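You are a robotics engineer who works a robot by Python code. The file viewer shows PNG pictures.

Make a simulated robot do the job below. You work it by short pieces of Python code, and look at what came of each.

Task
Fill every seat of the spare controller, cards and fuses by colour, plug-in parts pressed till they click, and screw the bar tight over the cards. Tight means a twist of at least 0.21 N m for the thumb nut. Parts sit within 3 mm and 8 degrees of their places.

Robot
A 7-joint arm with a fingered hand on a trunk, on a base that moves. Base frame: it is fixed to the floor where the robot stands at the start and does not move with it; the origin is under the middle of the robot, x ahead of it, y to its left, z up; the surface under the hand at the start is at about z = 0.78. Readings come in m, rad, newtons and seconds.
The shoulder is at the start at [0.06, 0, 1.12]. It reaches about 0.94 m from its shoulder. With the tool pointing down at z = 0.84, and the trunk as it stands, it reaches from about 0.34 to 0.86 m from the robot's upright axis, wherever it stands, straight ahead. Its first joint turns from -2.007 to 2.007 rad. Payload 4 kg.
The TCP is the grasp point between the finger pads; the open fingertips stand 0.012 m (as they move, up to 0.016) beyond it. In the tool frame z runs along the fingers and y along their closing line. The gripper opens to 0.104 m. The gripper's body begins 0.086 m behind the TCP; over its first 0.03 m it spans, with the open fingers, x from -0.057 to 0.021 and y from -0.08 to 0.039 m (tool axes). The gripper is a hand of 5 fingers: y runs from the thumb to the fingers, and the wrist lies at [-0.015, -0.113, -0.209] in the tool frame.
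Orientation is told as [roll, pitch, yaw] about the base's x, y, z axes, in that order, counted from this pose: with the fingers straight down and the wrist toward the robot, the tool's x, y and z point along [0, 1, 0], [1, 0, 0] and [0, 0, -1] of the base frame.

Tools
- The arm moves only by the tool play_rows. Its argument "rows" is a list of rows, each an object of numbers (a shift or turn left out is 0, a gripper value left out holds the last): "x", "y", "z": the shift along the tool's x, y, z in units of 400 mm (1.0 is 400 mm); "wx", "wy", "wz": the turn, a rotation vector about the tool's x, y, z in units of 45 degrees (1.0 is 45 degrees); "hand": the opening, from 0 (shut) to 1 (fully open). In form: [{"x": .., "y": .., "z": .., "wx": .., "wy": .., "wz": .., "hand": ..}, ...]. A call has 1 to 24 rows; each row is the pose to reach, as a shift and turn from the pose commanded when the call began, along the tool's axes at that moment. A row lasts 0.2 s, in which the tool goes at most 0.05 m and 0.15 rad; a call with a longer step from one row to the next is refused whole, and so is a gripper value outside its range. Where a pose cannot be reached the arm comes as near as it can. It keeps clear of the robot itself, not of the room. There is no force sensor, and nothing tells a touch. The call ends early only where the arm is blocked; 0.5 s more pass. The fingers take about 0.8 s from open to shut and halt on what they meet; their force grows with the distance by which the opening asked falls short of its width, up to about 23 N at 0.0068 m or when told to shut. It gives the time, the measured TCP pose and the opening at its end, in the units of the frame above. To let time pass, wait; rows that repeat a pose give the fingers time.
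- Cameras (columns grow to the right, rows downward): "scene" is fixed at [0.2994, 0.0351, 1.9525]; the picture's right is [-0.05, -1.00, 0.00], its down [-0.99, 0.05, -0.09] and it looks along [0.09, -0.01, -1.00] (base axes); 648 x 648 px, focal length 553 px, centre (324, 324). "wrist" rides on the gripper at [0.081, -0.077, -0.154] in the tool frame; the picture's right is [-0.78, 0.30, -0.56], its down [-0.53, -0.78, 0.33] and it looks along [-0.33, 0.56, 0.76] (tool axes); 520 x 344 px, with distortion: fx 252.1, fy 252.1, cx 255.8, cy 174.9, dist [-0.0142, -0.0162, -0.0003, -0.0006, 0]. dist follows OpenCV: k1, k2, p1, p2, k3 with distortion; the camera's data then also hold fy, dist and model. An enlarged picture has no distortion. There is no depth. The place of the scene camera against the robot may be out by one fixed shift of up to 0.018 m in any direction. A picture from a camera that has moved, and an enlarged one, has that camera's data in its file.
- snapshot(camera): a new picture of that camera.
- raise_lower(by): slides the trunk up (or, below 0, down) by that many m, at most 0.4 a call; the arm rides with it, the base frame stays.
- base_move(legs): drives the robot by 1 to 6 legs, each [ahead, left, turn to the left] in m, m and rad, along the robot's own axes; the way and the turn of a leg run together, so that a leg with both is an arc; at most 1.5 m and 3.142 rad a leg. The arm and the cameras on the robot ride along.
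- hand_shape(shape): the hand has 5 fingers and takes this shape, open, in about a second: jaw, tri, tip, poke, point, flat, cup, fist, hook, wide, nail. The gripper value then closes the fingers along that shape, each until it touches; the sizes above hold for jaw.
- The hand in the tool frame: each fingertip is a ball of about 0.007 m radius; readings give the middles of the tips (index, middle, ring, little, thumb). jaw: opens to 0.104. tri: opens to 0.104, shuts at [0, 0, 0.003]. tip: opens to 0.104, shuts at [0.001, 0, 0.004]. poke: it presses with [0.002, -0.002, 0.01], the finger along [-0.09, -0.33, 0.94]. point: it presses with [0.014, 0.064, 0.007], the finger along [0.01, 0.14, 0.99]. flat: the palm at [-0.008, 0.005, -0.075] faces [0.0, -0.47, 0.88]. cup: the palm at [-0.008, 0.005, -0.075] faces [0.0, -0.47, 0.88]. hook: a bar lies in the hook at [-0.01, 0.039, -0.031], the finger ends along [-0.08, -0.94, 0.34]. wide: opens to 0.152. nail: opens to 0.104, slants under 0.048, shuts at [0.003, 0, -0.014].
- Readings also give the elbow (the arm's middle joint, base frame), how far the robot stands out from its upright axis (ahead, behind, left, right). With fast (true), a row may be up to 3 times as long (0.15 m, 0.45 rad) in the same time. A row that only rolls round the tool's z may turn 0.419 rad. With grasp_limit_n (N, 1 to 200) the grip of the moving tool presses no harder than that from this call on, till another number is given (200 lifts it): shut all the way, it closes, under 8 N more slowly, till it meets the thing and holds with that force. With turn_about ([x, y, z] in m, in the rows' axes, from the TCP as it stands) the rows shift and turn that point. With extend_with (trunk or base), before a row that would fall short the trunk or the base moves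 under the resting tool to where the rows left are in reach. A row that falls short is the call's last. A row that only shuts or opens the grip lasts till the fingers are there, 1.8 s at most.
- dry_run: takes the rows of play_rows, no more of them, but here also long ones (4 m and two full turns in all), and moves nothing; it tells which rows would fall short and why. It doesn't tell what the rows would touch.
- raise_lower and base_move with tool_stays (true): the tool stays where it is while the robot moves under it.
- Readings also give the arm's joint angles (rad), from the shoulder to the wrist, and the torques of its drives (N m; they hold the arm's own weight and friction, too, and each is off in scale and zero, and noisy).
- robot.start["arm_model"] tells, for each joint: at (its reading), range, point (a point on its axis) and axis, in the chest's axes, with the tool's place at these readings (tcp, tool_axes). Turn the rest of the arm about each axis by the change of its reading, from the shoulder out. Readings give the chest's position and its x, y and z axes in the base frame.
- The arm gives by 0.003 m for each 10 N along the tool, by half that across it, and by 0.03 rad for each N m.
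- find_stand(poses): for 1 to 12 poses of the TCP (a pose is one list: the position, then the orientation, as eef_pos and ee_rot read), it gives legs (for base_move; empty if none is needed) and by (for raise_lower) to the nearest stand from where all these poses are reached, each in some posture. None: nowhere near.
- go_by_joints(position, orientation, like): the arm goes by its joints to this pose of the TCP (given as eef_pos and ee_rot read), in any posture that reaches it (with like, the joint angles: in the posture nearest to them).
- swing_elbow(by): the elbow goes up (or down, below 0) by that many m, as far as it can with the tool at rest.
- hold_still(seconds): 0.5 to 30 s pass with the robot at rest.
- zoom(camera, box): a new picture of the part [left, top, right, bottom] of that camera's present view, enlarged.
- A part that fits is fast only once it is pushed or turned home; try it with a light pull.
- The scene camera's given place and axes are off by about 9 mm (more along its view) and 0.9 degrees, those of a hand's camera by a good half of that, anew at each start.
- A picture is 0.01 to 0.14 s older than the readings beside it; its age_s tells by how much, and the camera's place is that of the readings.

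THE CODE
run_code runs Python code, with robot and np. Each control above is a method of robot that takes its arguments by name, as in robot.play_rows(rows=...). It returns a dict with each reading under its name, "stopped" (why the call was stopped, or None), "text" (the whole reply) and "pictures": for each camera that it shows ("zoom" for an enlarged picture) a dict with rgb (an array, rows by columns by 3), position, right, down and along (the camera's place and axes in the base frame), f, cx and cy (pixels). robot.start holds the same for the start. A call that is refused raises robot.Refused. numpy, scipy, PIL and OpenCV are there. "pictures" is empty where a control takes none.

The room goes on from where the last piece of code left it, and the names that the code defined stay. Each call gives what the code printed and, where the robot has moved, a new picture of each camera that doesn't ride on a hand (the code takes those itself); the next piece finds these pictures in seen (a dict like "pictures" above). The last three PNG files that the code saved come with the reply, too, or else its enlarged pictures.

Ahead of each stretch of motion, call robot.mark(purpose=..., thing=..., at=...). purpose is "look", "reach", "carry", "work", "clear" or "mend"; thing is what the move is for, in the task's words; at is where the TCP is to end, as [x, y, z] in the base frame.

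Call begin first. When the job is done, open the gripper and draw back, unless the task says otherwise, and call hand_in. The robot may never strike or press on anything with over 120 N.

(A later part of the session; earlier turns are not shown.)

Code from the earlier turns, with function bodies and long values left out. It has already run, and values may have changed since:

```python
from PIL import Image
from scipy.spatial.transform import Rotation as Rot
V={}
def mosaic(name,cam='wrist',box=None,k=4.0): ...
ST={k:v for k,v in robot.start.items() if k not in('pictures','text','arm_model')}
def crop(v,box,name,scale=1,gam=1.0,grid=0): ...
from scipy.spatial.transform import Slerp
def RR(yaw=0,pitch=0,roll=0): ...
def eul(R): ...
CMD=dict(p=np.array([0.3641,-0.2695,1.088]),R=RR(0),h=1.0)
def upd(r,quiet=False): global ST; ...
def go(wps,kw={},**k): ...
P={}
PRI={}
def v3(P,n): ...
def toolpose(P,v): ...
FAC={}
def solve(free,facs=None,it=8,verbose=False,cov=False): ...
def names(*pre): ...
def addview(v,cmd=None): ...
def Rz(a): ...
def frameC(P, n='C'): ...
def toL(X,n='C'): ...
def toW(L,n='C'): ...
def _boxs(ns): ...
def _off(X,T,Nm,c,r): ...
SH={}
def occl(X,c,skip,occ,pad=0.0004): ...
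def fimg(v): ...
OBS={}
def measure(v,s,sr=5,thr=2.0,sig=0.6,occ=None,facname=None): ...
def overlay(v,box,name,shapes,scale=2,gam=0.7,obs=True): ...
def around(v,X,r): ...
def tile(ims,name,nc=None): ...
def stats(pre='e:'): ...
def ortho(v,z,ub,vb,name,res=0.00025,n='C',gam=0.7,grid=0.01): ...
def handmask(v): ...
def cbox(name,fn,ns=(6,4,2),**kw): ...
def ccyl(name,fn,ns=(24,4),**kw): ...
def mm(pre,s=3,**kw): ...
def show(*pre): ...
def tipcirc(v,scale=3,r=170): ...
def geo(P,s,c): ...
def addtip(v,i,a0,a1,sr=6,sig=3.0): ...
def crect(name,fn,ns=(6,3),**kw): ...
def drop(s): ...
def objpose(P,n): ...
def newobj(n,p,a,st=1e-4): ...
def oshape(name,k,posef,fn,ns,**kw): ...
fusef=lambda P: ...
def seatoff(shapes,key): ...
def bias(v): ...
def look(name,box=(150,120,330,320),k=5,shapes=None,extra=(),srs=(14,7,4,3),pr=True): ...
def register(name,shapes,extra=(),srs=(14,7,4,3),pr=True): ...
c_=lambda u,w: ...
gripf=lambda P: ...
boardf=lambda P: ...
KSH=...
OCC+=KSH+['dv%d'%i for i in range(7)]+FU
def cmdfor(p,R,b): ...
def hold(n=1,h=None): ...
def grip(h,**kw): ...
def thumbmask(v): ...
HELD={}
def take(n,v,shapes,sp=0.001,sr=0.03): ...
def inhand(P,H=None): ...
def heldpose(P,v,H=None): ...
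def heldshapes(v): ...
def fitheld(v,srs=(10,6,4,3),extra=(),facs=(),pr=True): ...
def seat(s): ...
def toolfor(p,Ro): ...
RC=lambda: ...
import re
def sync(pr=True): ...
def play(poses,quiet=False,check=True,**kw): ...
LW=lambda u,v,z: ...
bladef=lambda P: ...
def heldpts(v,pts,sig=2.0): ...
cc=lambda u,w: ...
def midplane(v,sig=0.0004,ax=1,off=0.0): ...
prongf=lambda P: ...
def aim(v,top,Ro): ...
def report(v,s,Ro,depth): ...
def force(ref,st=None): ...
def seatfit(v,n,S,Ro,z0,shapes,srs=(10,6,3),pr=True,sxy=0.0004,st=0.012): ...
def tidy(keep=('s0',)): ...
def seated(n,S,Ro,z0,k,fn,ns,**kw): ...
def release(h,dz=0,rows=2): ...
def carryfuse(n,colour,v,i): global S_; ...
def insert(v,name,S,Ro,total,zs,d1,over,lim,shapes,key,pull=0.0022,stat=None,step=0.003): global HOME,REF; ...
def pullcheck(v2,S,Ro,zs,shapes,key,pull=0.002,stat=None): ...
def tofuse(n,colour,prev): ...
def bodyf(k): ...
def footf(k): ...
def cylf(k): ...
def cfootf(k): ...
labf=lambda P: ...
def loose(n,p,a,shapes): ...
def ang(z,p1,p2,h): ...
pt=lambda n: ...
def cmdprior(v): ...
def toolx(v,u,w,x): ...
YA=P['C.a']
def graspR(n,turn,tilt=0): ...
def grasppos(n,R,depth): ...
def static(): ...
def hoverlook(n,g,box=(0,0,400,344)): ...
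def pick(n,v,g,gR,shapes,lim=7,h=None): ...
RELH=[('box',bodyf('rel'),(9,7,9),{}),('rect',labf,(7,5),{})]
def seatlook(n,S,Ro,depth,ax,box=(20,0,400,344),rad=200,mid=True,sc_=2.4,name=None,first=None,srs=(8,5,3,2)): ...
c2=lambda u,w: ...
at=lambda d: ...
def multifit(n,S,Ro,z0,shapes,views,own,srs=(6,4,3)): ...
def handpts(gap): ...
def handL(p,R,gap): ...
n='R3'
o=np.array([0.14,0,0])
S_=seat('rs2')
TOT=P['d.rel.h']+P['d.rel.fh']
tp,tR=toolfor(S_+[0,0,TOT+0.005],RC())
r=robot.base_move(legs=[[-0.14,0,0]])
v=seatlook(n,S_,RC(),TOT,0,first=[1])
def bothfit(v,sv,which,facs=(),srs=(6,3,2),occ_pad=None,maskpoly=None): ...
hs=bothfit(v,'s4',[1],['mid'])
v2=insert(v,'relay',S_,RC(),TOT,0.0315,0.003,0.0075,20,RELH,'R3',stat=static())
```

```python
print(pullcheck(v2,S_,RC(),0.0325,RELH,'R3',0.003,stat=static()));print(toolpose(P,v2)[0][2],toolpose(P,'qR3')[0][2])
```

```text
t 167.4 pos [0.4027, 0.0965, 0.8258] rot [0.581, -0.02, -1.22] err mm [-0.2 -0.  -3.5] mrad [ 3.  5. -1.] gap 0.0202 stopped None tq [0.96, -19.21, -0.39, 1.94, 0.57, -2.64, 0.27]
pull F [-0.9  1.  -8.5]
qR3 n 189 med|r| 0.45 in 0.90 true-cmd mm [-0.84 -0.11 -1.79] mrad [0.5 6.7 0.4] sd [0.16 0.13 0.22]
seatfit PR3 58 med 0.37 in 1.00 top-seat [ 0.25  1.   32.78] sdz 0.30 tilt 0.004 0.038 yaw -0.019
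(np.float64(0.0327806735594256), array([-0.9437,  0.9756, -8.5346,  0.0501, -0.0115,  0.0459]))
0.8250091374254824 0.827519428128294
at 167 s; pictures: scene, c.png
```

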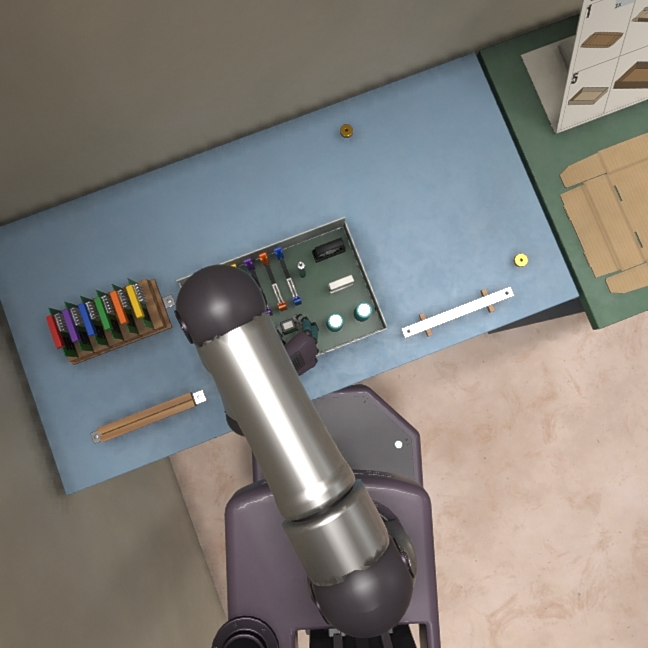

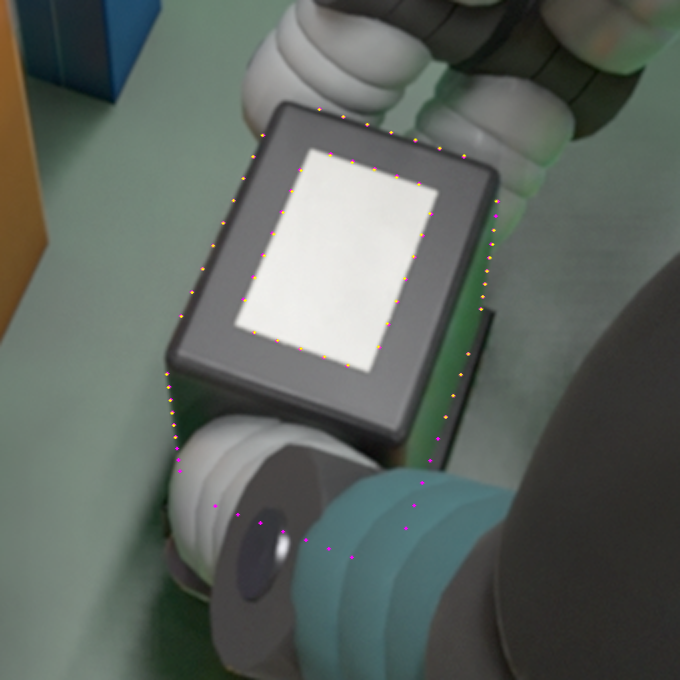

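```python
seated('XR3',S_,RC(),0.0315,'box',bodyf('rel'),(4,2,2))
def cardgrasp(n):
    gR=RR(YA);return grasppos(n,gR,0.0065)+gR@[0,0.0008,0],gR
n='Kb';g,gR=cardgrasp(n)
robot.mark(purpose='clear',thing='relay',at=(CMD['p']+[0,0,0.03]).tolist())
play(release(0.36,-0.0018,2))
robot.mark(purpose='reach',thing='blue card',at=g.tolist())
R_=Slerp([0,1],Rot.from_matrix([CMD['R'],gR]))(0.55).as_matrix()
go([(CMD['p']+[0,0,0.022],None,0.36,0.03),(LW(8,-62,0.90),None,0.4),(LW(-130,-20,0.97),R_,0.6),(g+[0,0,0.06],gR,0.76),(g+[0,0,0.022],gR,0.76,0.02)],rad=0.04)
v=hoverlook(n,g);print(ST['joint angles'],ST['fingertips'])
```

```text
t 168.4 pos [0.4025, 0.0961, 0.8285] rot [0.583, -0.024, -1.217] err mm [-0.4 -0.4  1. ] mrad [-0.  2.  2.] gap 0.0379 stopped None tq [-0.57, -15.29, 0.6, 2.07, 0.24, -0.98, 0.05]
t 172.3 pos [0.4284, 0.4757, 0.9093] rot [-0.001, 0.003, 0.319] err mm [ 0.8 -0.8 -1. ] mrad [-2.  3. -1.] gap 0.0788 stopped None tq [-0.23, -20.59, 1.61, -4.64, -0.44, -0.34, 0.15]
aKb n 217 med|r| 0.58 in 0.76 true-cmd mm [ 0.65 -0.5  -0.29] mrad [-4.1  3.8 -2.8] sd [0.08 0.07 0.07]
tool-grasp [ 0.65 -0.5  21.71]
[-0.784, 1.173, 0.34, 1.464, 1.4, -0.616, -1.056] [[0.0089, 0.047, 0.0044], [-0.0081, 0.0458, 0.0044], [-0.0247, -0.0074, -0.0549], [-0.0356, -0.0087, -0.0621], [0.0001, -0.0476, 0.0026]]
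at 172 s; pictures: scene, a.png
```

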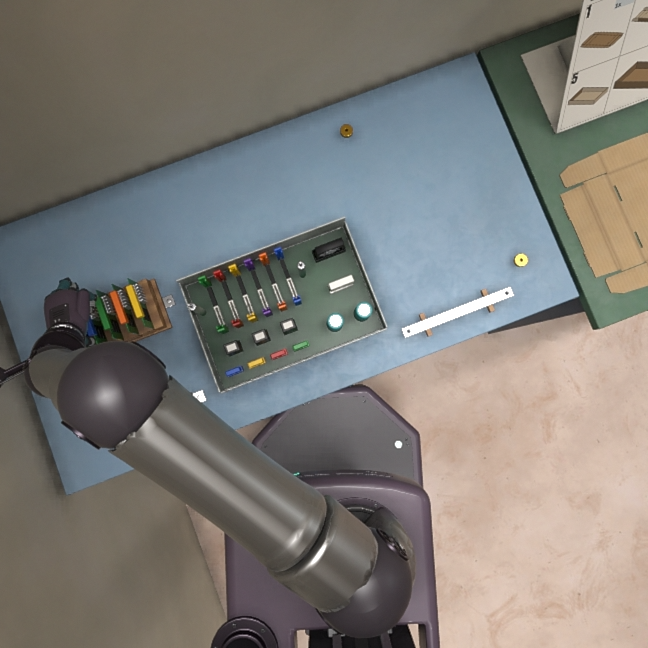

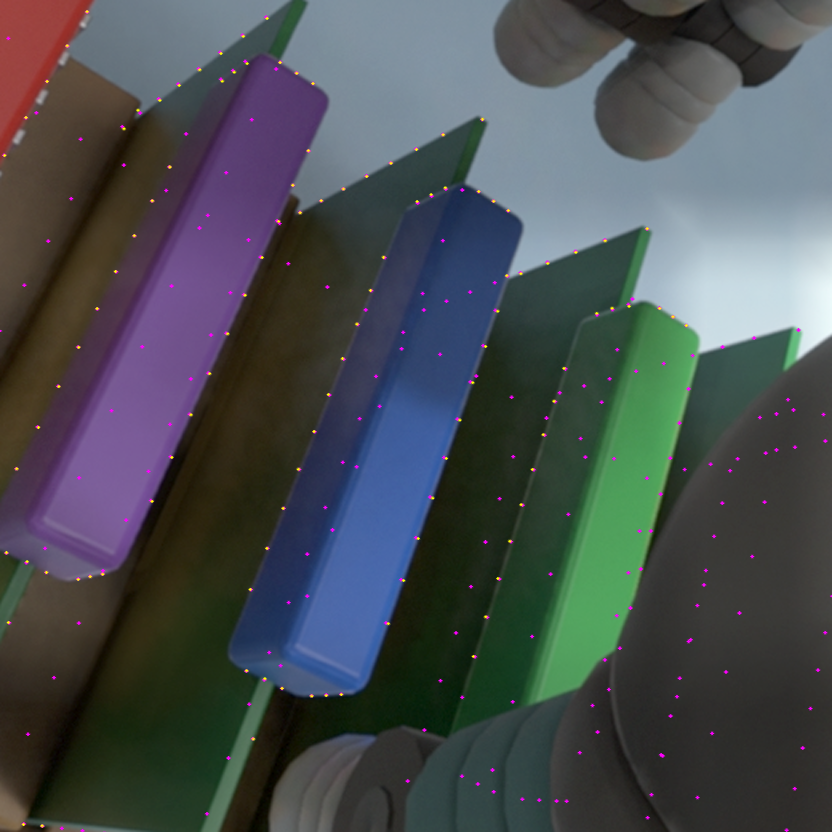

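```python
CARDH=[('box',gripf,(5,16,5),{}),('box',boardf,(1,20,16),{})]
def pickcard(n,v,g,gR):
    r=pick(n,v,g,gR,CARDH,8)
    for s in(n,n+'B'):
        if s in KSH: KSH.remove(s)
        if s in OCC: OCC.remove(s)
    return r
r=pickcard(n,v,g,gR)
vg='g'+n;look(vg,(20,0,400,344),4,static());hs=fitheld(vg,srs=(10,6,3,2))
im=overlay(vg,[400,300,1400,1376],None,hs,1,0.6);mk=thumbmask(vg)[300:1376,400:1400];im[mk]=im[mk]//2+np.array([60,0,0],np.uint8);Image.fromarray(im).save('a.png')
```

```text
t 173.2 pos [0.4278, 0.4766, 0.89] rot [0.001, -0.005, 0.32] err mm [ 0.8 -0.4  1.4] mrad [-2. -1. -3.] gap 0.0788 stopped None tq [-0.34, -20.55, 1.71, -4.54, -0.43, -0.45, 0.1]
t 174.6 pos [0.4279, 0.4767, 0.8902] rot [0.001, -0.005, 0.32] err mm [ 0.9 -0.3  1.6] mrad [-2. -1. -3.] gap 0.0636 stopped None tq [-0.16, -21.18, 1.75, -4.34, -0.42, -0.43, 0.14]
tips [0.0096, 0.0345, 0.0044] [-0.0094, 0.0406, 0.005] [0.0005, -0.0411, 0.0035]
gKb n 161 med|r| 0.50 in 0.74 true-cmd mm [ 0.35 -0.61 -0.68] mrad [-2.2 -0.4 -4.3] sd [0.08 0.07 0.07]
held n 46 med|r| 0.24 in 0.87 p [ 0.97 -0.99 -5.09] r [21. 11. 21.] sd [0.13 0.11 0.24] [2. 2. 2.]
at 175 s; pictures: scene, a.png
```

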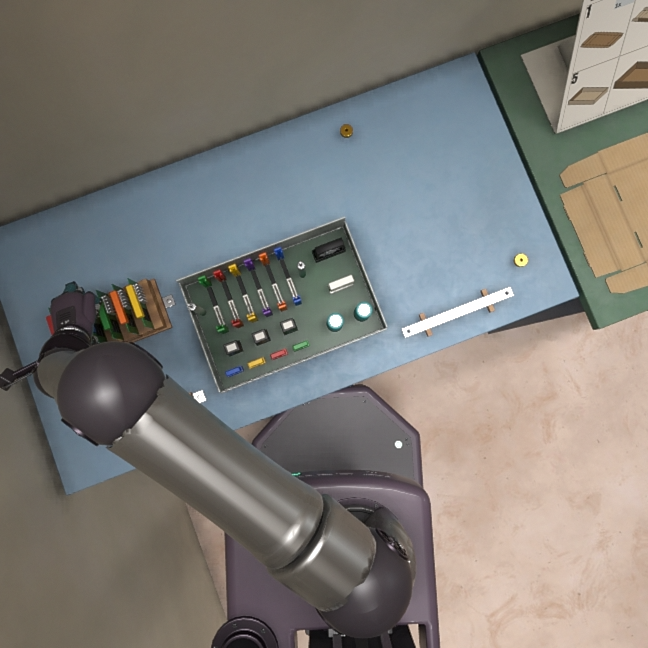

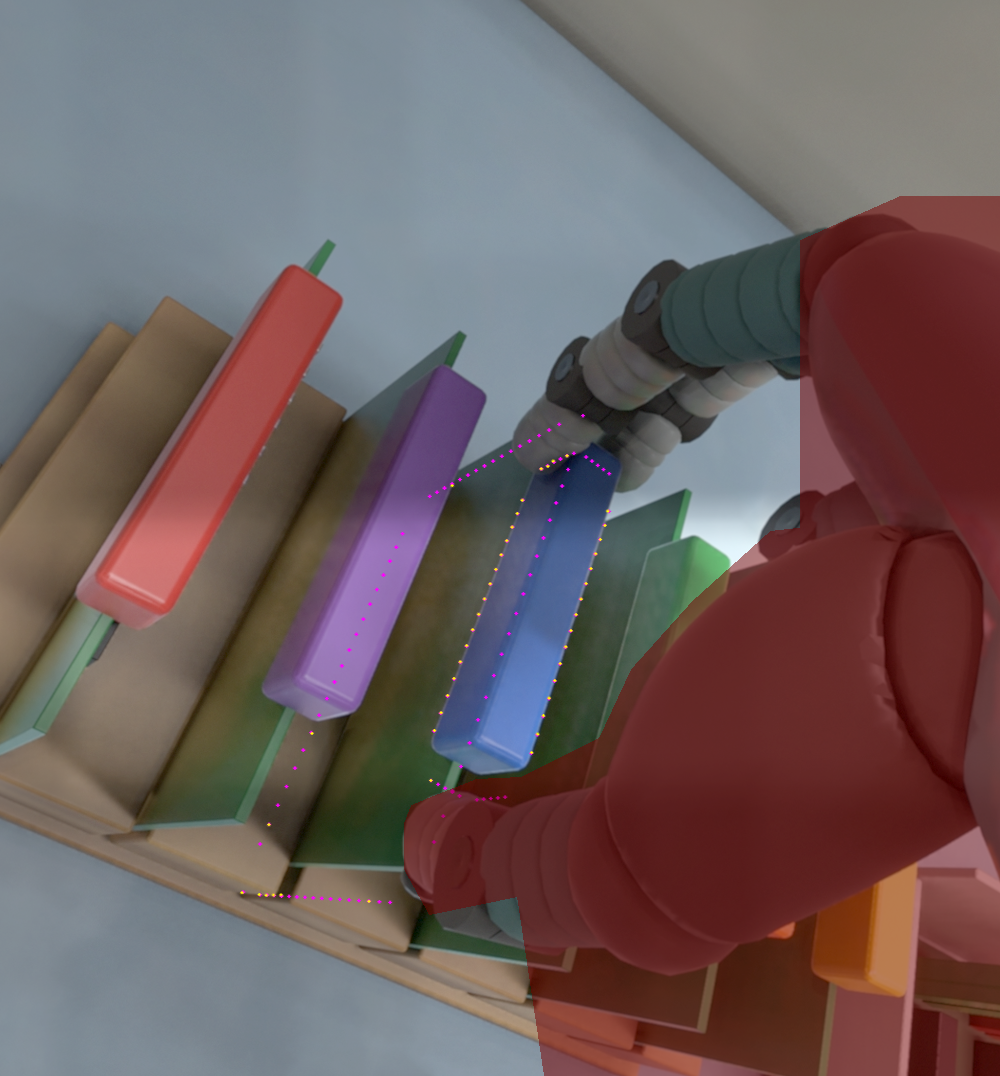

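```python
mosaic('zz','wrist',[185,140,300,320],6)
crop('zz',[0,0,690,1080],'a.png',1.2,0.55,50)
sv={k:P[k] for k in names('Kbh.')}
for i in range(3): PRI['Kbh.p%d'%i]=(PRI['Kbh.p%d'%i][0],0.005)
l,w_,h=0.0318-0.0005,0.0058-0.0005,0.0156
cc=lambda u,w:(400+u,300+w)
heldpts(vg,[([-w_,-l,-0.0005],*cc(476,738)),([w_,-l,-0.0005],*cc(529,763)),([-w_,-l,-h+0.0005],*cc(434,742)),([w_,l,-0.0005],*cc(620,461))],1.0)
hs=fitheld(vg,srs=(4,3,2));overlay(vg,[600,650,1150,1300],'b.png',hs,1.6,0.6)
```

```text
pts [ 1.1 -0.8 -2.   0.4  0.3  0.8  0.1 -0.4] [-1.13  5.63 -0.76] [ -7.  12. -11.]
held n 61 med|r| 0.61 in 0.74 p [-0.62  4.9  -2.18] r [ 4. 19.  7.] sd [0.09 0.07 0.15] [2. 3. 2.]
at 175 s; pictures: a.png, b.png
```

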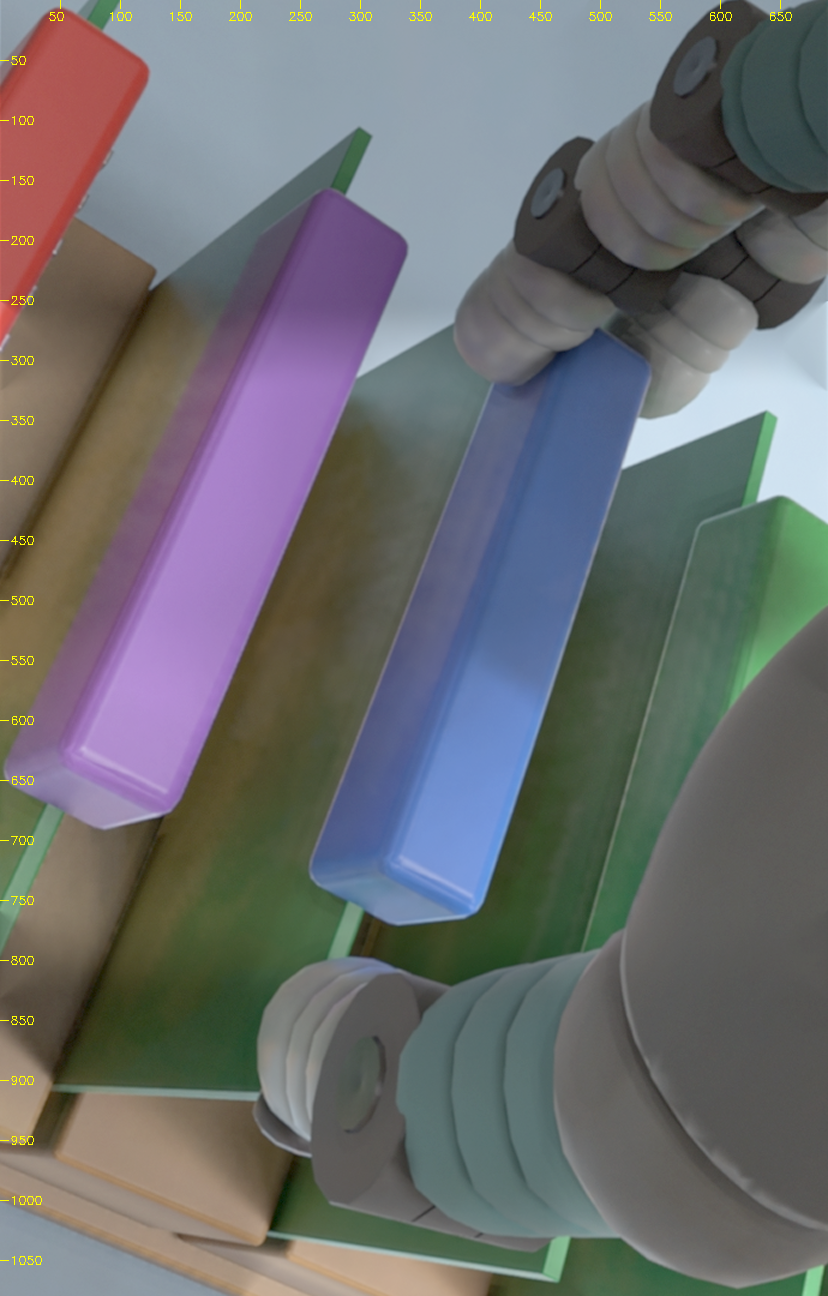

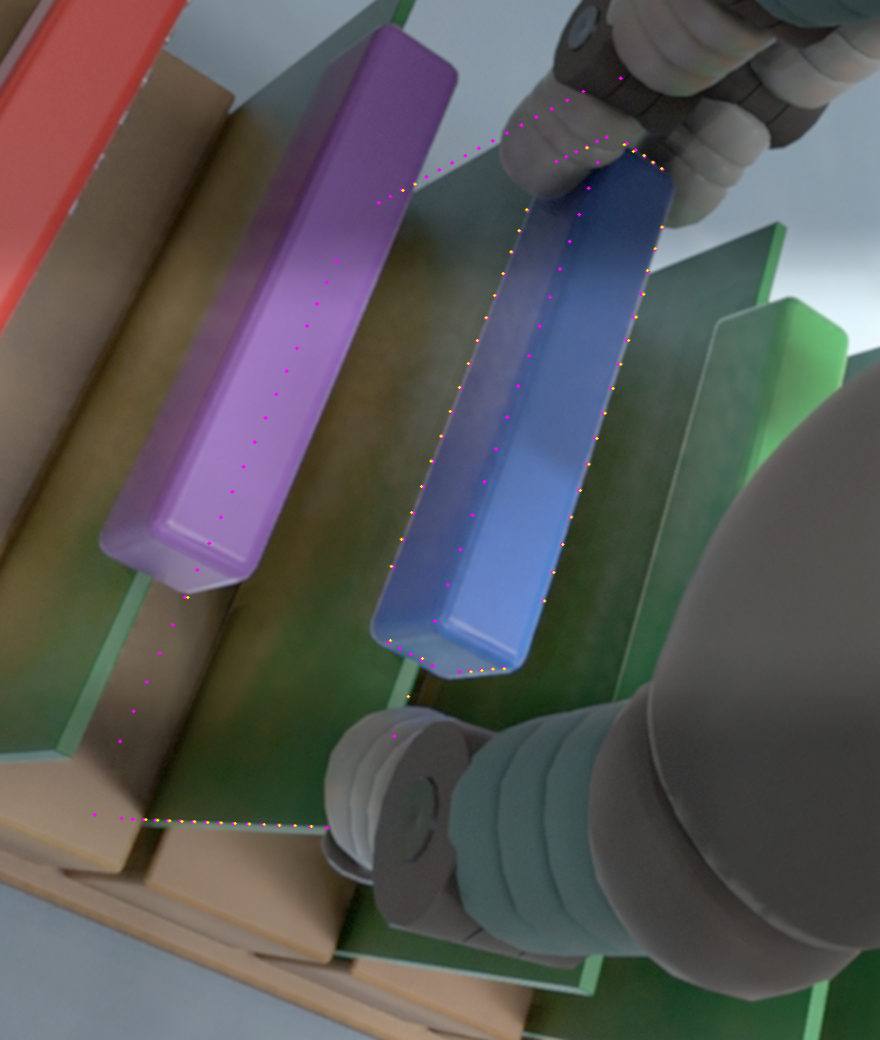

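```python
robot.mark(purpose='mend',thing='blue card',at=(CMD['p']+[0,0,0.016]).tolist())
HELD.clear();play(hold(1,0.76))
go([(CMD['p']+[0,0,0.016],None,0.76,0.015)])
r=robot.hand_shape(shape='tip');upd(r);CMD['h']=1.0;print(r['fingertips'])
for k in list(FAC):
    if re.search(r':Kb(B|h.*)?$',k) and k.startswith('e:'): FAC.pop(k)
v='aKb2';look(v,(20,0,400,344),4,static())
def refitcard(n,v,srs=(24,12,6,3,2)):
    "card n in the rack may have slid; fit its place in view v"
    for k in list(FAC):
        if re.search(r':%sB?$'%n,k) and k.startswith('e:'): FAC.pop(k)
    PRI[n+'.p2']=(0.8906,0.0002)
    for sr in srs:
        for s in(n,n+'B'): measure(v,s,sr)
        solve(names(n+'.'),[k for k in('e:%s:%s'%(v,n),'e:%s:%sB'%(v,n)) if k in FAC],it=5)
    print(n,(toL(v3(P,n+'.p'))*1000).round(2),round(P[n+'.a']-YA,4),round(P[n+'.rx'],4),round(P[n+'.ry'],4))
OCC+=['Kb','KbB'];refitcard('Kb',v)
overlay(v,around(v,v3(P,'Kb.p'),400),'a.png',KSH+['Kb','KbB'],1.2,0.6)
```

```text
t 175.7 pos [0.4279, 0.4767, 0.8901] rot [0.002, -0.007, 0.319] err mm [ 0.9 -0.3  1.5] mrad [-0. -2. -4.] gap 0.0815 stopped None tq [-0.15, -21.3, 1.83, -4.2, -0.4, -0.47, 0.03]
t 176.5 pos [0.4263, 0.4764, 0.9035] rot [0.002, -0.007, 0.319] err mm [-0.7 -0.6 -1.1] mrad [-0. -2. -4.] gap 0.0814 stopped None tq [0.02, -21.28, 1.89, -4.37, -0.31, -0.52, 0.05]
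t 177.4 pos [0.4264, 0.4765, 0.9036] rot [0.002, -0.007, 0.319] err mm [-0.6 -0.5 -1. ] mrad [-0. -2. -4.] gap 0.097 stopped None tq [-0.22, -20.81, 1.75, -4.52, -0.36, -0.45, 0.05]
[[0.0005, 0.0583, 0.0033], [-0.0085, -0.0032, -0.0425], [-0.0242, -0.007, -0.0556], [-0.036, -0.0076, -0.0607], [0.0002, -0.0591, 0.0019]]
aKb2 n 155 med|r| 0.58 in 0.75 true-cmd mm [ 0.27 -0.14 -0.7 ] mrad [-1.7 -1.3 -4.9] sd [0.1  0.08 0.07]
Kb [-334.84   88.8   890.81] -0.0067 0.005 0.0025
at 181 s; pictures: scene, a.png
```

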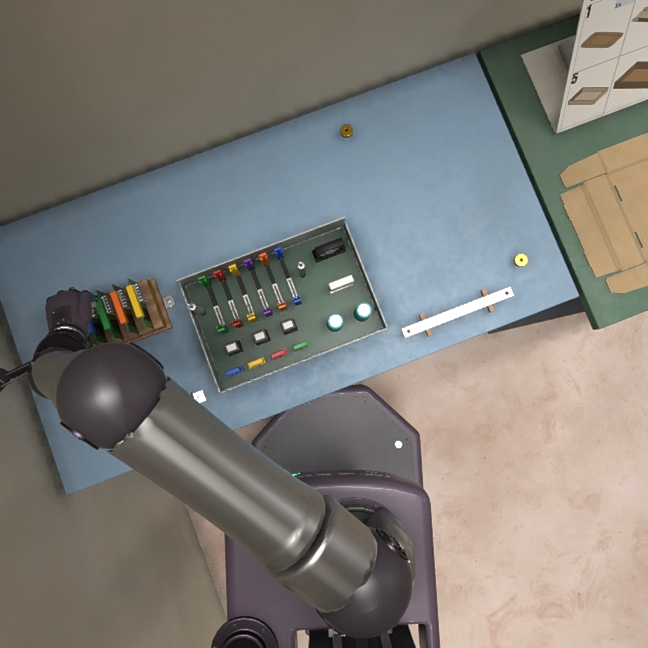

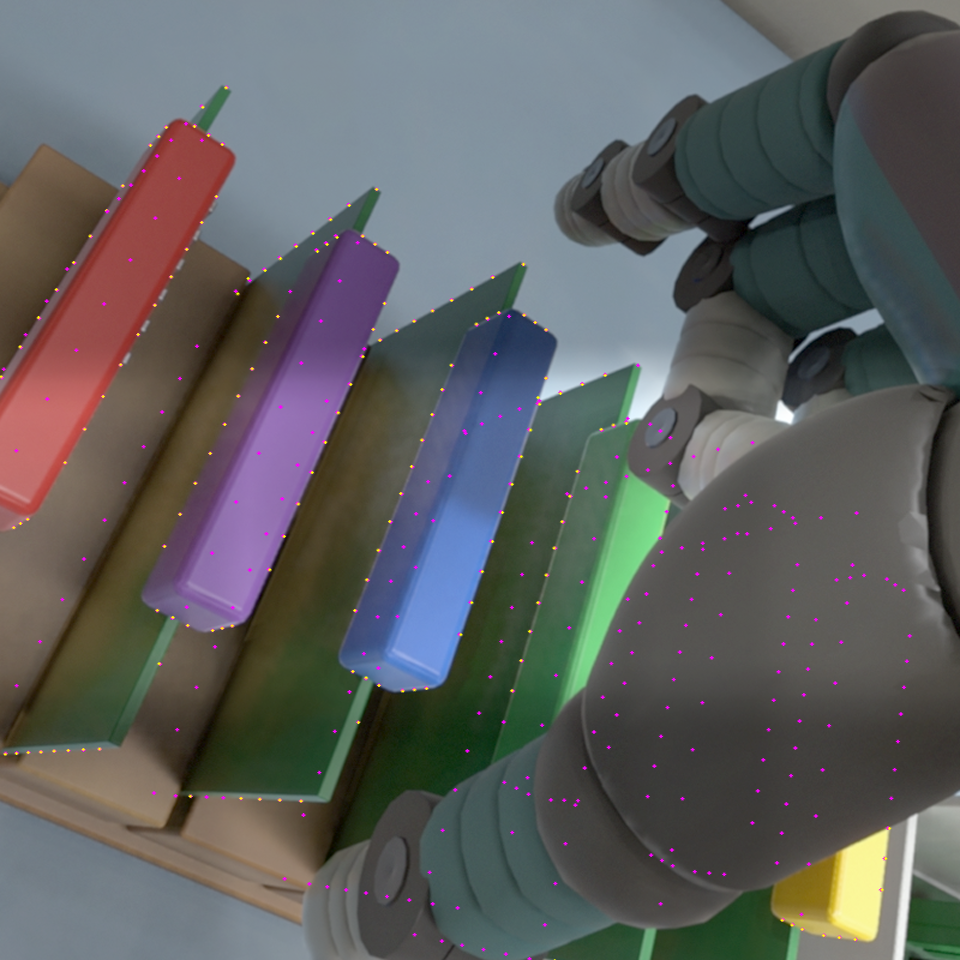

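```python
GX=0.0003
def cardgrasp(n):
    gR=RR(YA);return grasppos(n,gR,0.0044)+gR@[0,0.0005,0],gR
g,gR=cardgrasp(n)
robot.mark(purpose='reach',thing='blue card',at=g.tolist())
r=pick(n,v,g,gR,CARDH,7,h=0.73)
for s in(n,n+'B'):
    while s in OCC: OCC.remove(s)
for i in range(3): PRI['Kbh.p%d'%i]=(PRI['Kbh.p%d'%i][0],0.002)
vg='gKb2';look(vg,(20,0,400,344),4,static());hs=fitheld(vg,srs=(14,8,4,2))
overlay(vg,[600,600,1150,1300],'b.png',hs,1.5,0.6)
```

```text
t 182.2 pos [0.4321, 0.4763, 0.8909] rot [0.001, 0.002, 0.325] err mm [ 0.2 -0.7 -0.2] mrad [-1.  1.  0.] gap 0.0787 stopped None tq [-0.7, -20.71, 1.77, -4.71, -0.24, -0.51, 0.0]
t 184.0 pos [0.4321, 0.4765, 0.891] rot [0.001, 0.002, 0.325] err mm [ 0.2 -0.5 -0.1] mrad [-1.  1.  0.] gap 0.0597 stopped None tq [0.29, -21.07, 2.12, -4.5, -0.26, -0.38, 0.06]
tips [-0.0003, 0.0358, 0.0043] [-0.0089, -0.0029, -0.0527] [0.0001, -0.0388, 0.0028]
gKb2 n 160 med|r| 0.53 in 0.74 true-cmd mm [ 0.8  -0.31 -0.09] mrad [-2.   2.2 -0.3] sd [0.08 0.08 0.07]
held n 67 med|r| 0.22 in 0.81 p [ 0.8  -1.01 -0.11] r [-7. -6.  9.] sd [0.1  0.08 0.19] [2. 2. 2.]
at 184 s; pictures: scene, b.png
```

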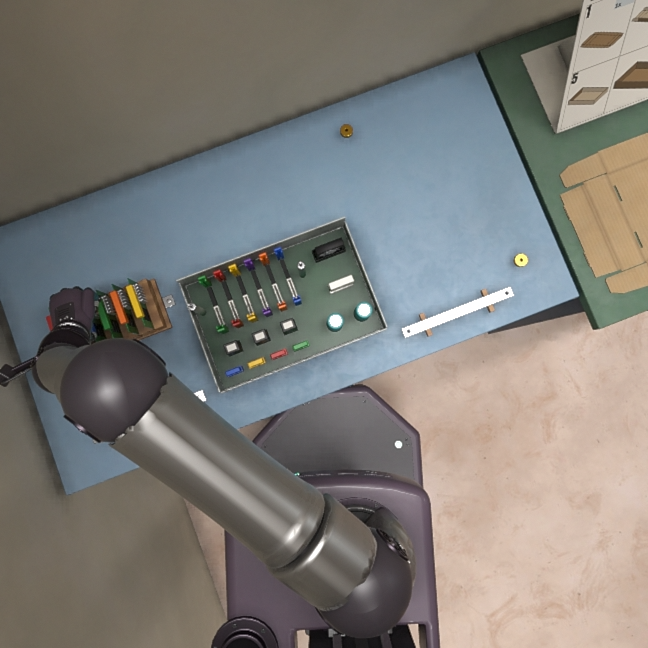

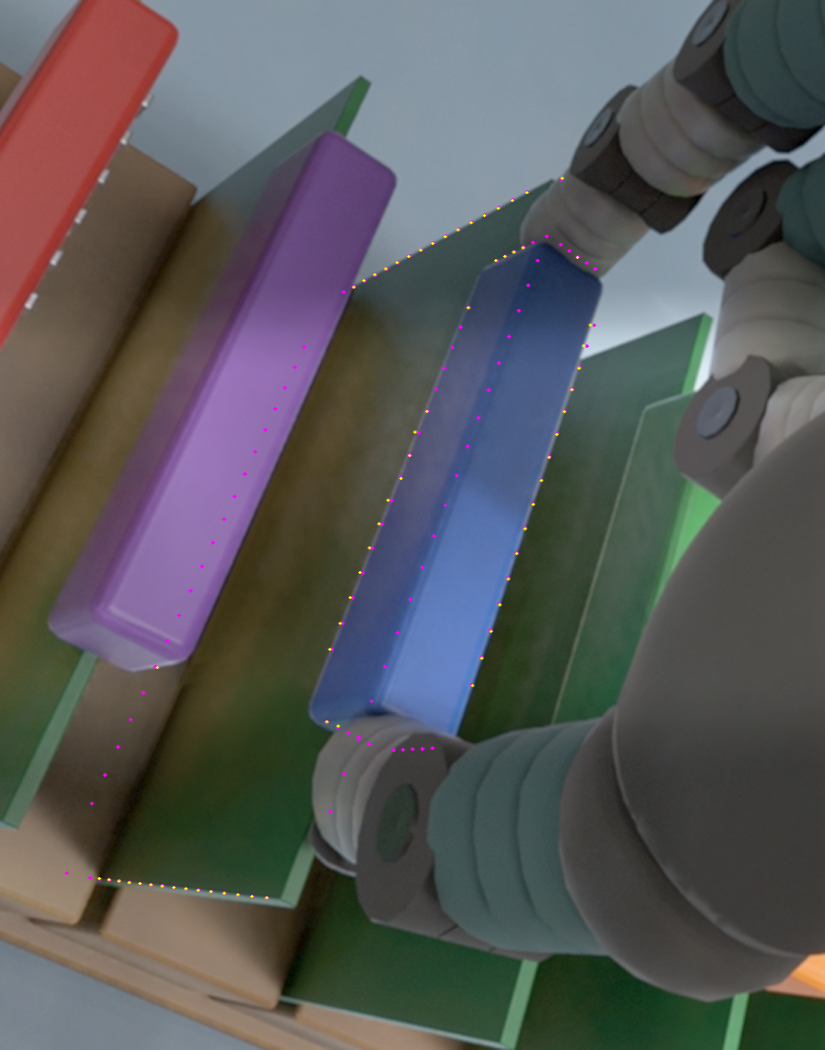

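```python
def slot(i): return seat('sb%d'%i)
S_=slot(5)
robot.mark(purpose='carry',thing='blue card',at=[S_[0],S_[1],0.895])
go([(CMD['p']+[0,0,0.03],None,0,0.02),(CMD['p']+[0,0,0.13],None,0)])
print(ST['fingertips'])
v='lKb';look(v,(20,0,400,344),4,static());hs=fitheld(v,srs=(20,12,6,3,2))
overlay(v,[500,600,1150,1376],'b.png',hs,1.5,0.6)
```

```text
t 185.7 pos [0.4324, 0.4753, 1.0199] rot [0.001, 0.0, 0.327] err mm [ 0.5 -1.7 -1.2] mrad [-1. -1.  2.] gap 0.0589 stopped None tq [0.39, -19.36, 2.19, -6.15, -0.4, -0.19, 0.06]
[[-0.0003, 0.0358, 0.0043], [-0.0095, -0.0016, -0.0589], [-0.0248, -0.0036, -0.066], [-0.0368, -0.0052, -0.0698], [0.0003, -0.0377, 0.0031]]
lKb n 223 med|r| 0.48 in 0.75 true-cmd mm [ 0.   -1.21 -0.56] mrad [0.4 0.7 0.1] sd [0.17 0.14 0.14]
held n 96 med|r| 0.28 in 0.84 p [ 0.67 -1.5   0.27] r [ 1. 10.  0.] sd [0.07 0.07 0.12] [1. 1. 1.]
at 186 s; pictures: scene, b.png
```

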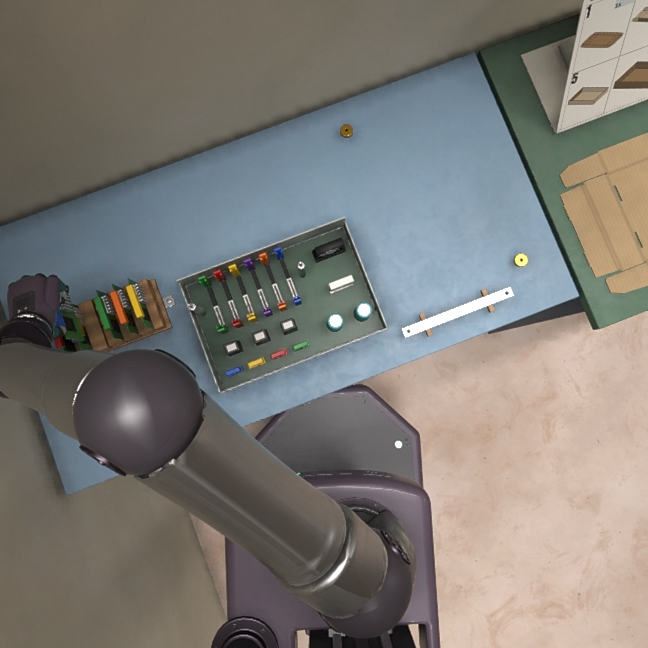

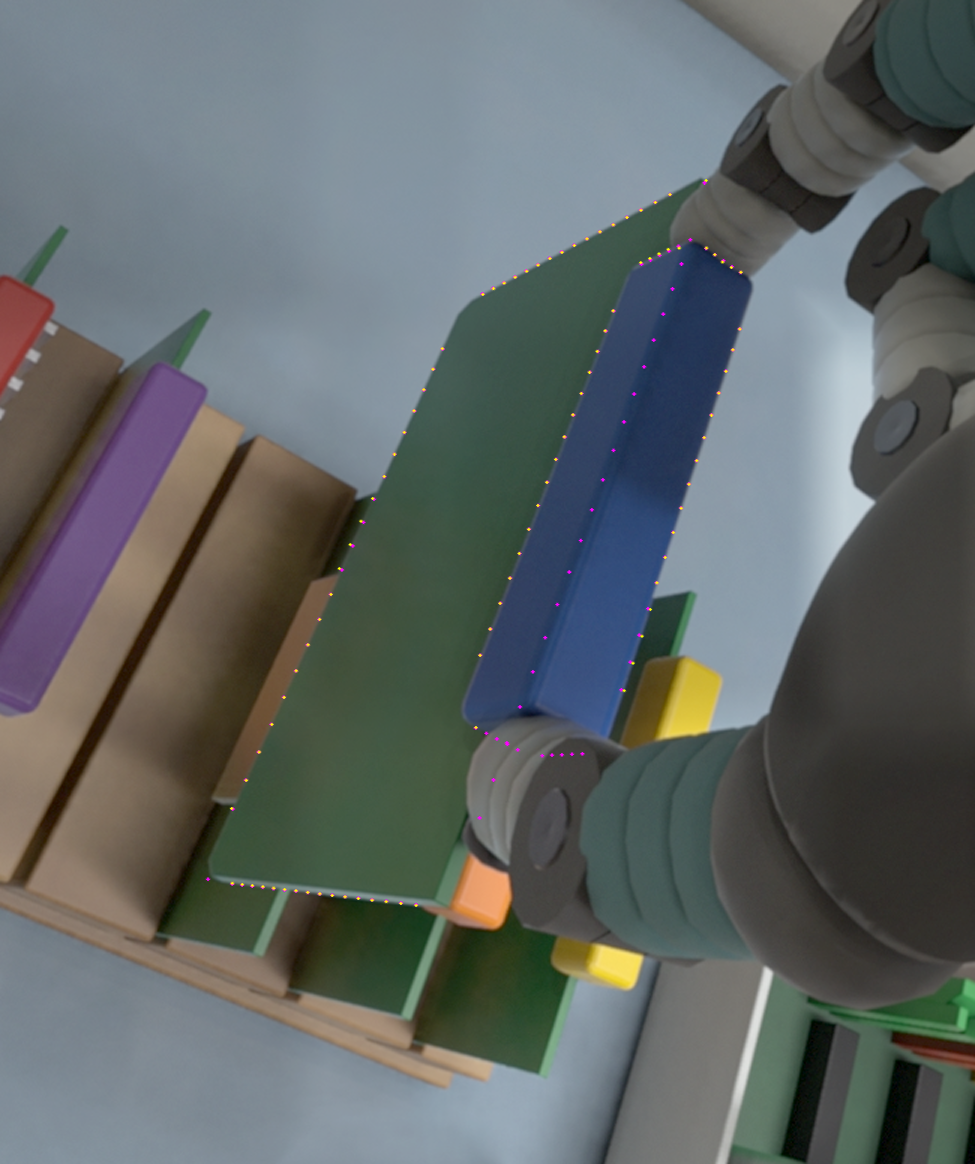

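```python
import inspect
for s in ['sb5','gn5','gf5','sb4','post1','stud1']:
    o,R,d=SH[s]['f'](P);print(s,SH[s]['k'],(toL(o)*1000).round(1),(np.array(d)*1000).round(1),SH[s].get('ns'))
print(list(V)[-8:])
p=robot.zoom(camera='scene',box=[60,60,420,420])['pictures']['zoom'];Image.fromarray(p['rgb']).save('a.png')
crop('lKb',(0,0,V['lKb']['rgb'].shape[1],V['lKb']['rgb'].shape[0]),'b.png',0.7,0.7)
print(toL(CMD['p']),toL(S_),S_)
```

```text
sb5 box [ 50.4  34.  800.1] [ 8.7 86.4 11.7] (2, 12, 1)
gn5 box [ 50.4 -18.5 824.4] [13.9  8.6 60.2] (4, 1, 7)
gf5 box [ 50.4  86.6 824.4] [13.9  8.6 60.2] (4, 1, 7)
sb4 box [ 18.3  34.  800.1] [ 8.7 86.4 11.7] (2, 12, 1)
post1 cyl [ 80.3  34.1 844.7] [ 13.9 100.7] (16, 12)
stud1 cyl [ 80.3  34.1 906.7] [ 5.8 23.4] (12, 4)
['pR3', 'qR3', 'aKb', 'gKb', 'zz', 'aKb2', 'gKb2', 'lKb']
[-0.3348  0.0891  1.0211] [0.0504 0.034  0.806 ] [0.5007 0.0941 0.806 ]
at 186 s; pictures: a.png, b.png
```

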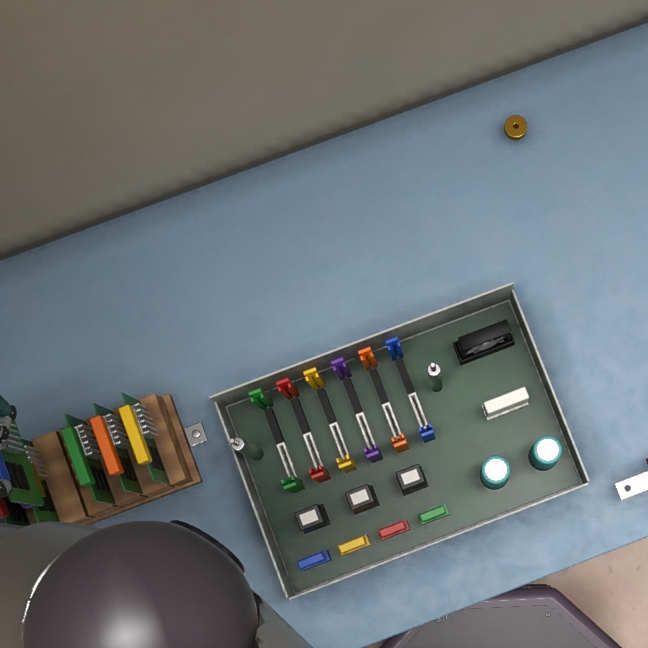

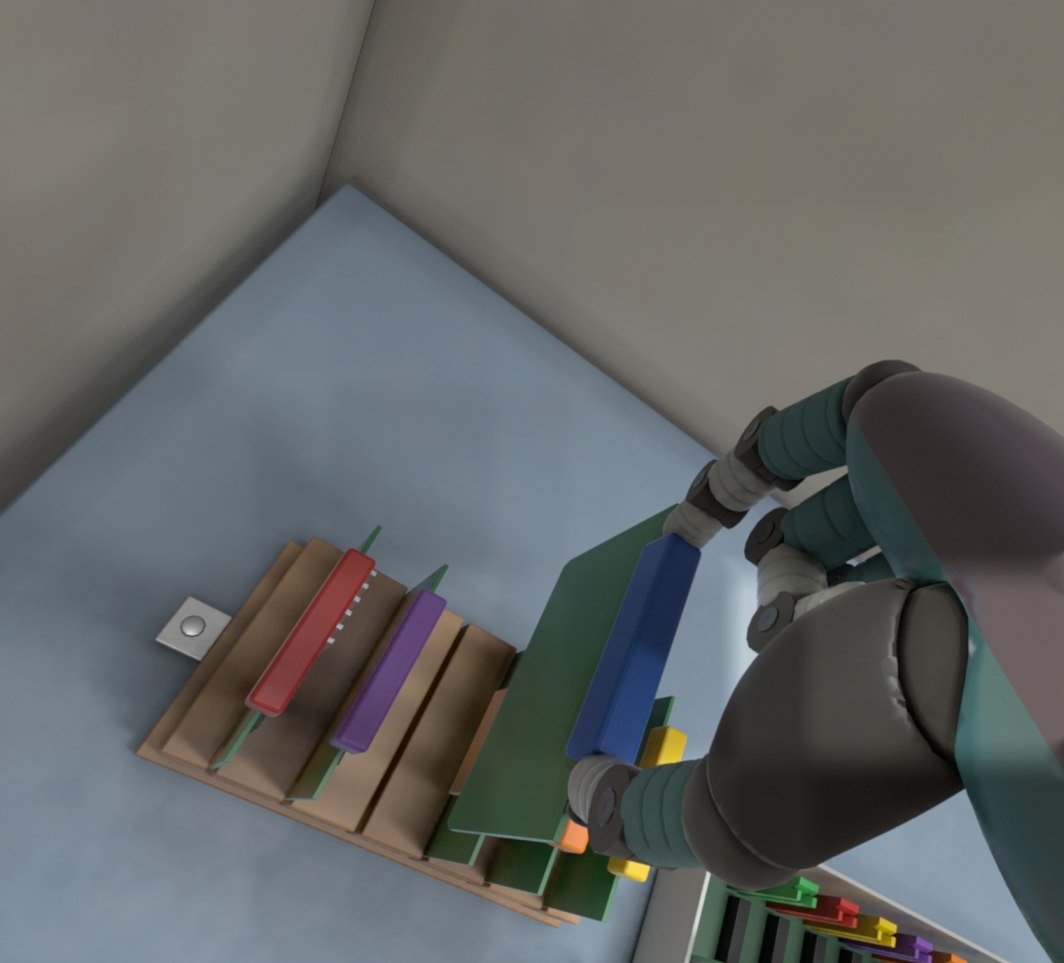

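```python
RoC=RC();S_=slot(5)
top=S_.copy();top[2]=0.8545+0.0868+0.006
p1,R1=toolfor(top,RoC);print(p1,eul(R1),toL(p1))
robot.mark(purpose='carry',thing='blue card',at=p1.tolist())
w=[(LW(-200,60,1.037),R1,0),(np.r_[p1[:2],1.035],R1,0),(p1,R1,0,0.025)]
go(w,rad=0.05)
v=seatlook('Kb',S_,RoC,0.0868,1,mid=False,rad=330,sc_=1.6)
```

```text
[0.5023 0.094  0.9476] [-0.0153 -0.0013  0.3269] [0.051  0.0355 0.9476]
t 189.0 pos [0.5043, 0.0938, 0.9468] rot [-0.016, 0.002, 0.327] err mm [ 2.  -0.2 -0.8] mrad [-2.  3.  0.] gap 0.0593 stopped None tq [-0.58, -15.73, 2.65, -2.09, -0.32, -0.73, 0.11]
hKb n 340 med|r| 0.40 in 0.83 true-cmd mm [ 0.88  0.52 -0.5 ] mrad [-2.  -0.8 -2. ] sd [0.17 0.15 0.06]
held n 94 med|r| 0.24 in 0.87 p [ 0.43 -0.91  1.17] r [-4. 16.  5.] sd [0.07 0.07 0.13] [1. 1. 1.]
top-seat [  0.04   1.6  139.92] rot(u,v,z) mrad [ 5.  4. -7.] foot [-0.29  2.   53.12]
[[-0.0003, 0.0358, 0.0043], [-0.0095, -0.0016, -0.0589], [-0.0248, -0.0036, -0.066], [-0.0368, -0.0052, -0.0698], [0.0003, -0.0377, 0.0031]]
at 189 s; pictures: scene, b.png
```

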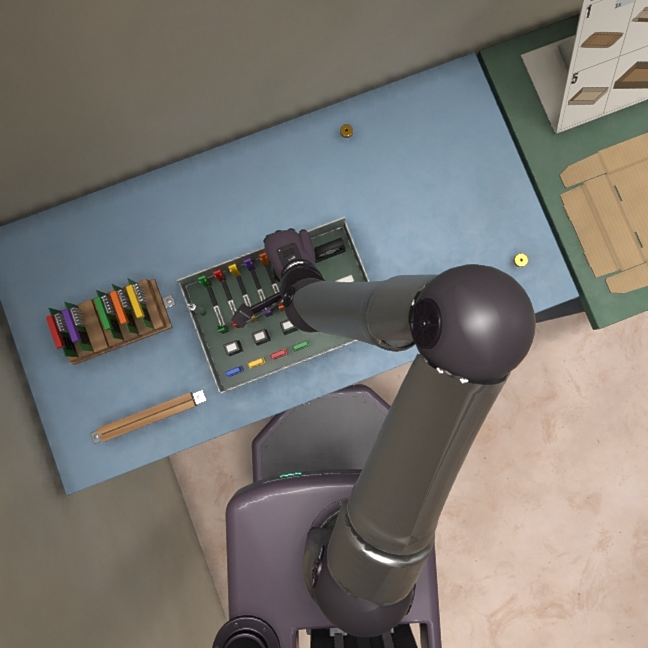

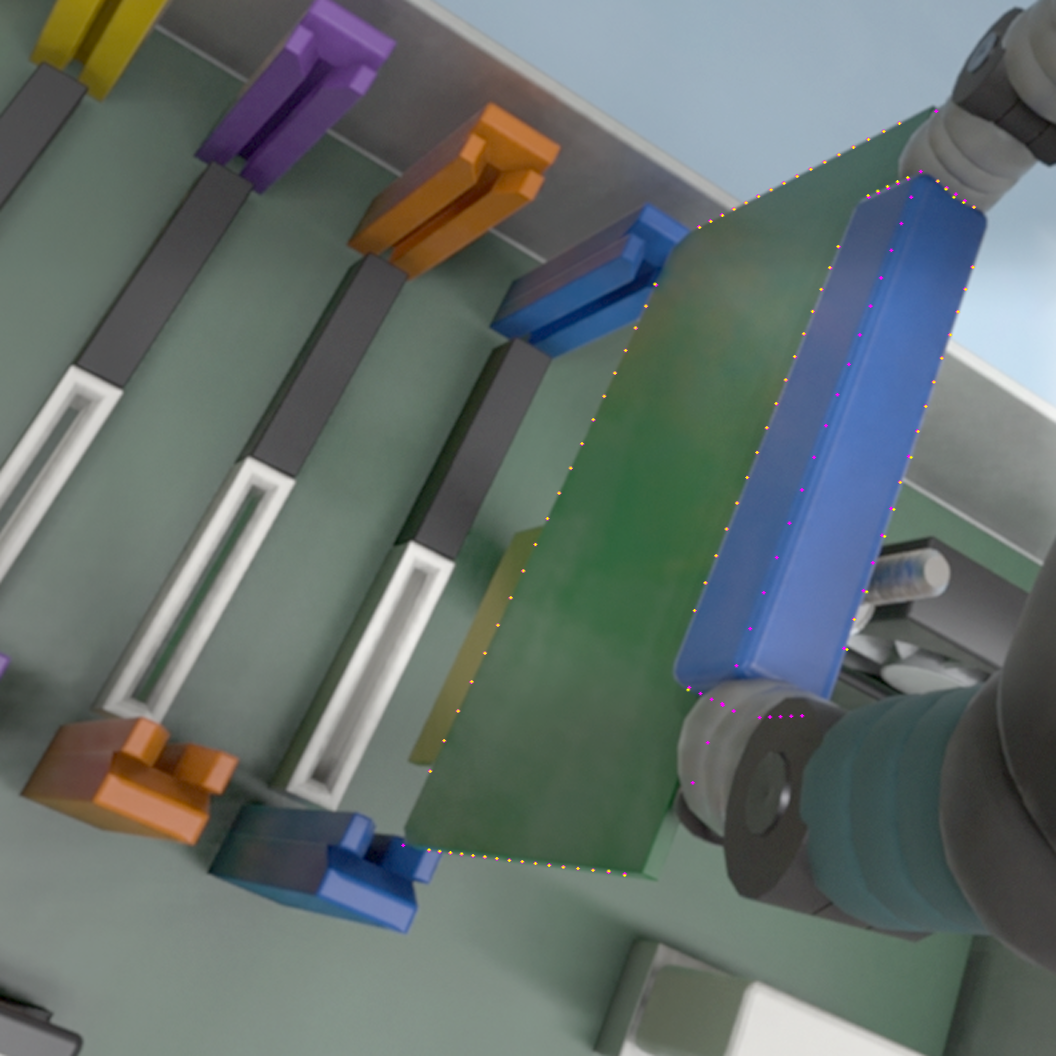

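```python
REF=V[v]['state']
pA,RA=aim(v,S_+[0,0,0.1385],RoC)
robot.mark(purpose='work',thing='blue card',at=(pA-[0,0,0.0495]).tolist())
dz=[0,0.003,0.006,0.010,0.016,0.023,0.030,0.0345]
play([(pA-[0,0,d],RA,0) for d in dz]);print('F',force(REF).round(2))
v2=seatlook('Kb',S_,RoC,0.0868,1,mid=False,rad=330,sc_=1.6,name='h2Kb')
```

```text
t 191.0 pos [0.502, 0.0932, 0.9133] rot [-0.016, 0.002, 0.334] err mm [ 1.2 -0.3  1.6] mrad [ 3. -0.  0.] gap 0.0587 stopped None tq [0.32, -13.79, 2.06, -0.81, -0.14, -0.33, 0.03]
F [ 1.73  0.84  2.43 -0.01  0.03 -0.02]
h2Kb n 320 med|r| 0.45 in 0.81 true-cmd mm [ 0.65 -0.53  1.97] mrad [ 3.8 -4.3  0.4] sd [0.17 0.13 0.06]
held n 88 med|r| 0.21 in 0.85 p [ 0.54 -0.79 -0.18] r [ 2. 24.  8.] sd [0.07 0.08 0.12] [2. 1. 1.]
top-seat [  0.78  -0.44 107.81] rot(u,v,z) mrad [-1. 12. -1.] foot [-0.29 -0.49 21.02]
[[-0.0003, 0.0358, 0.0043], [-0.0095, -0.0016, -0.0589], [-0.0248, -0.0036, -0.066], [-0.0368, -0.0052, -0.0698], [0.0003, -0.0377, 0.0031]]
at 191 s; pictures: scene, b.png
```

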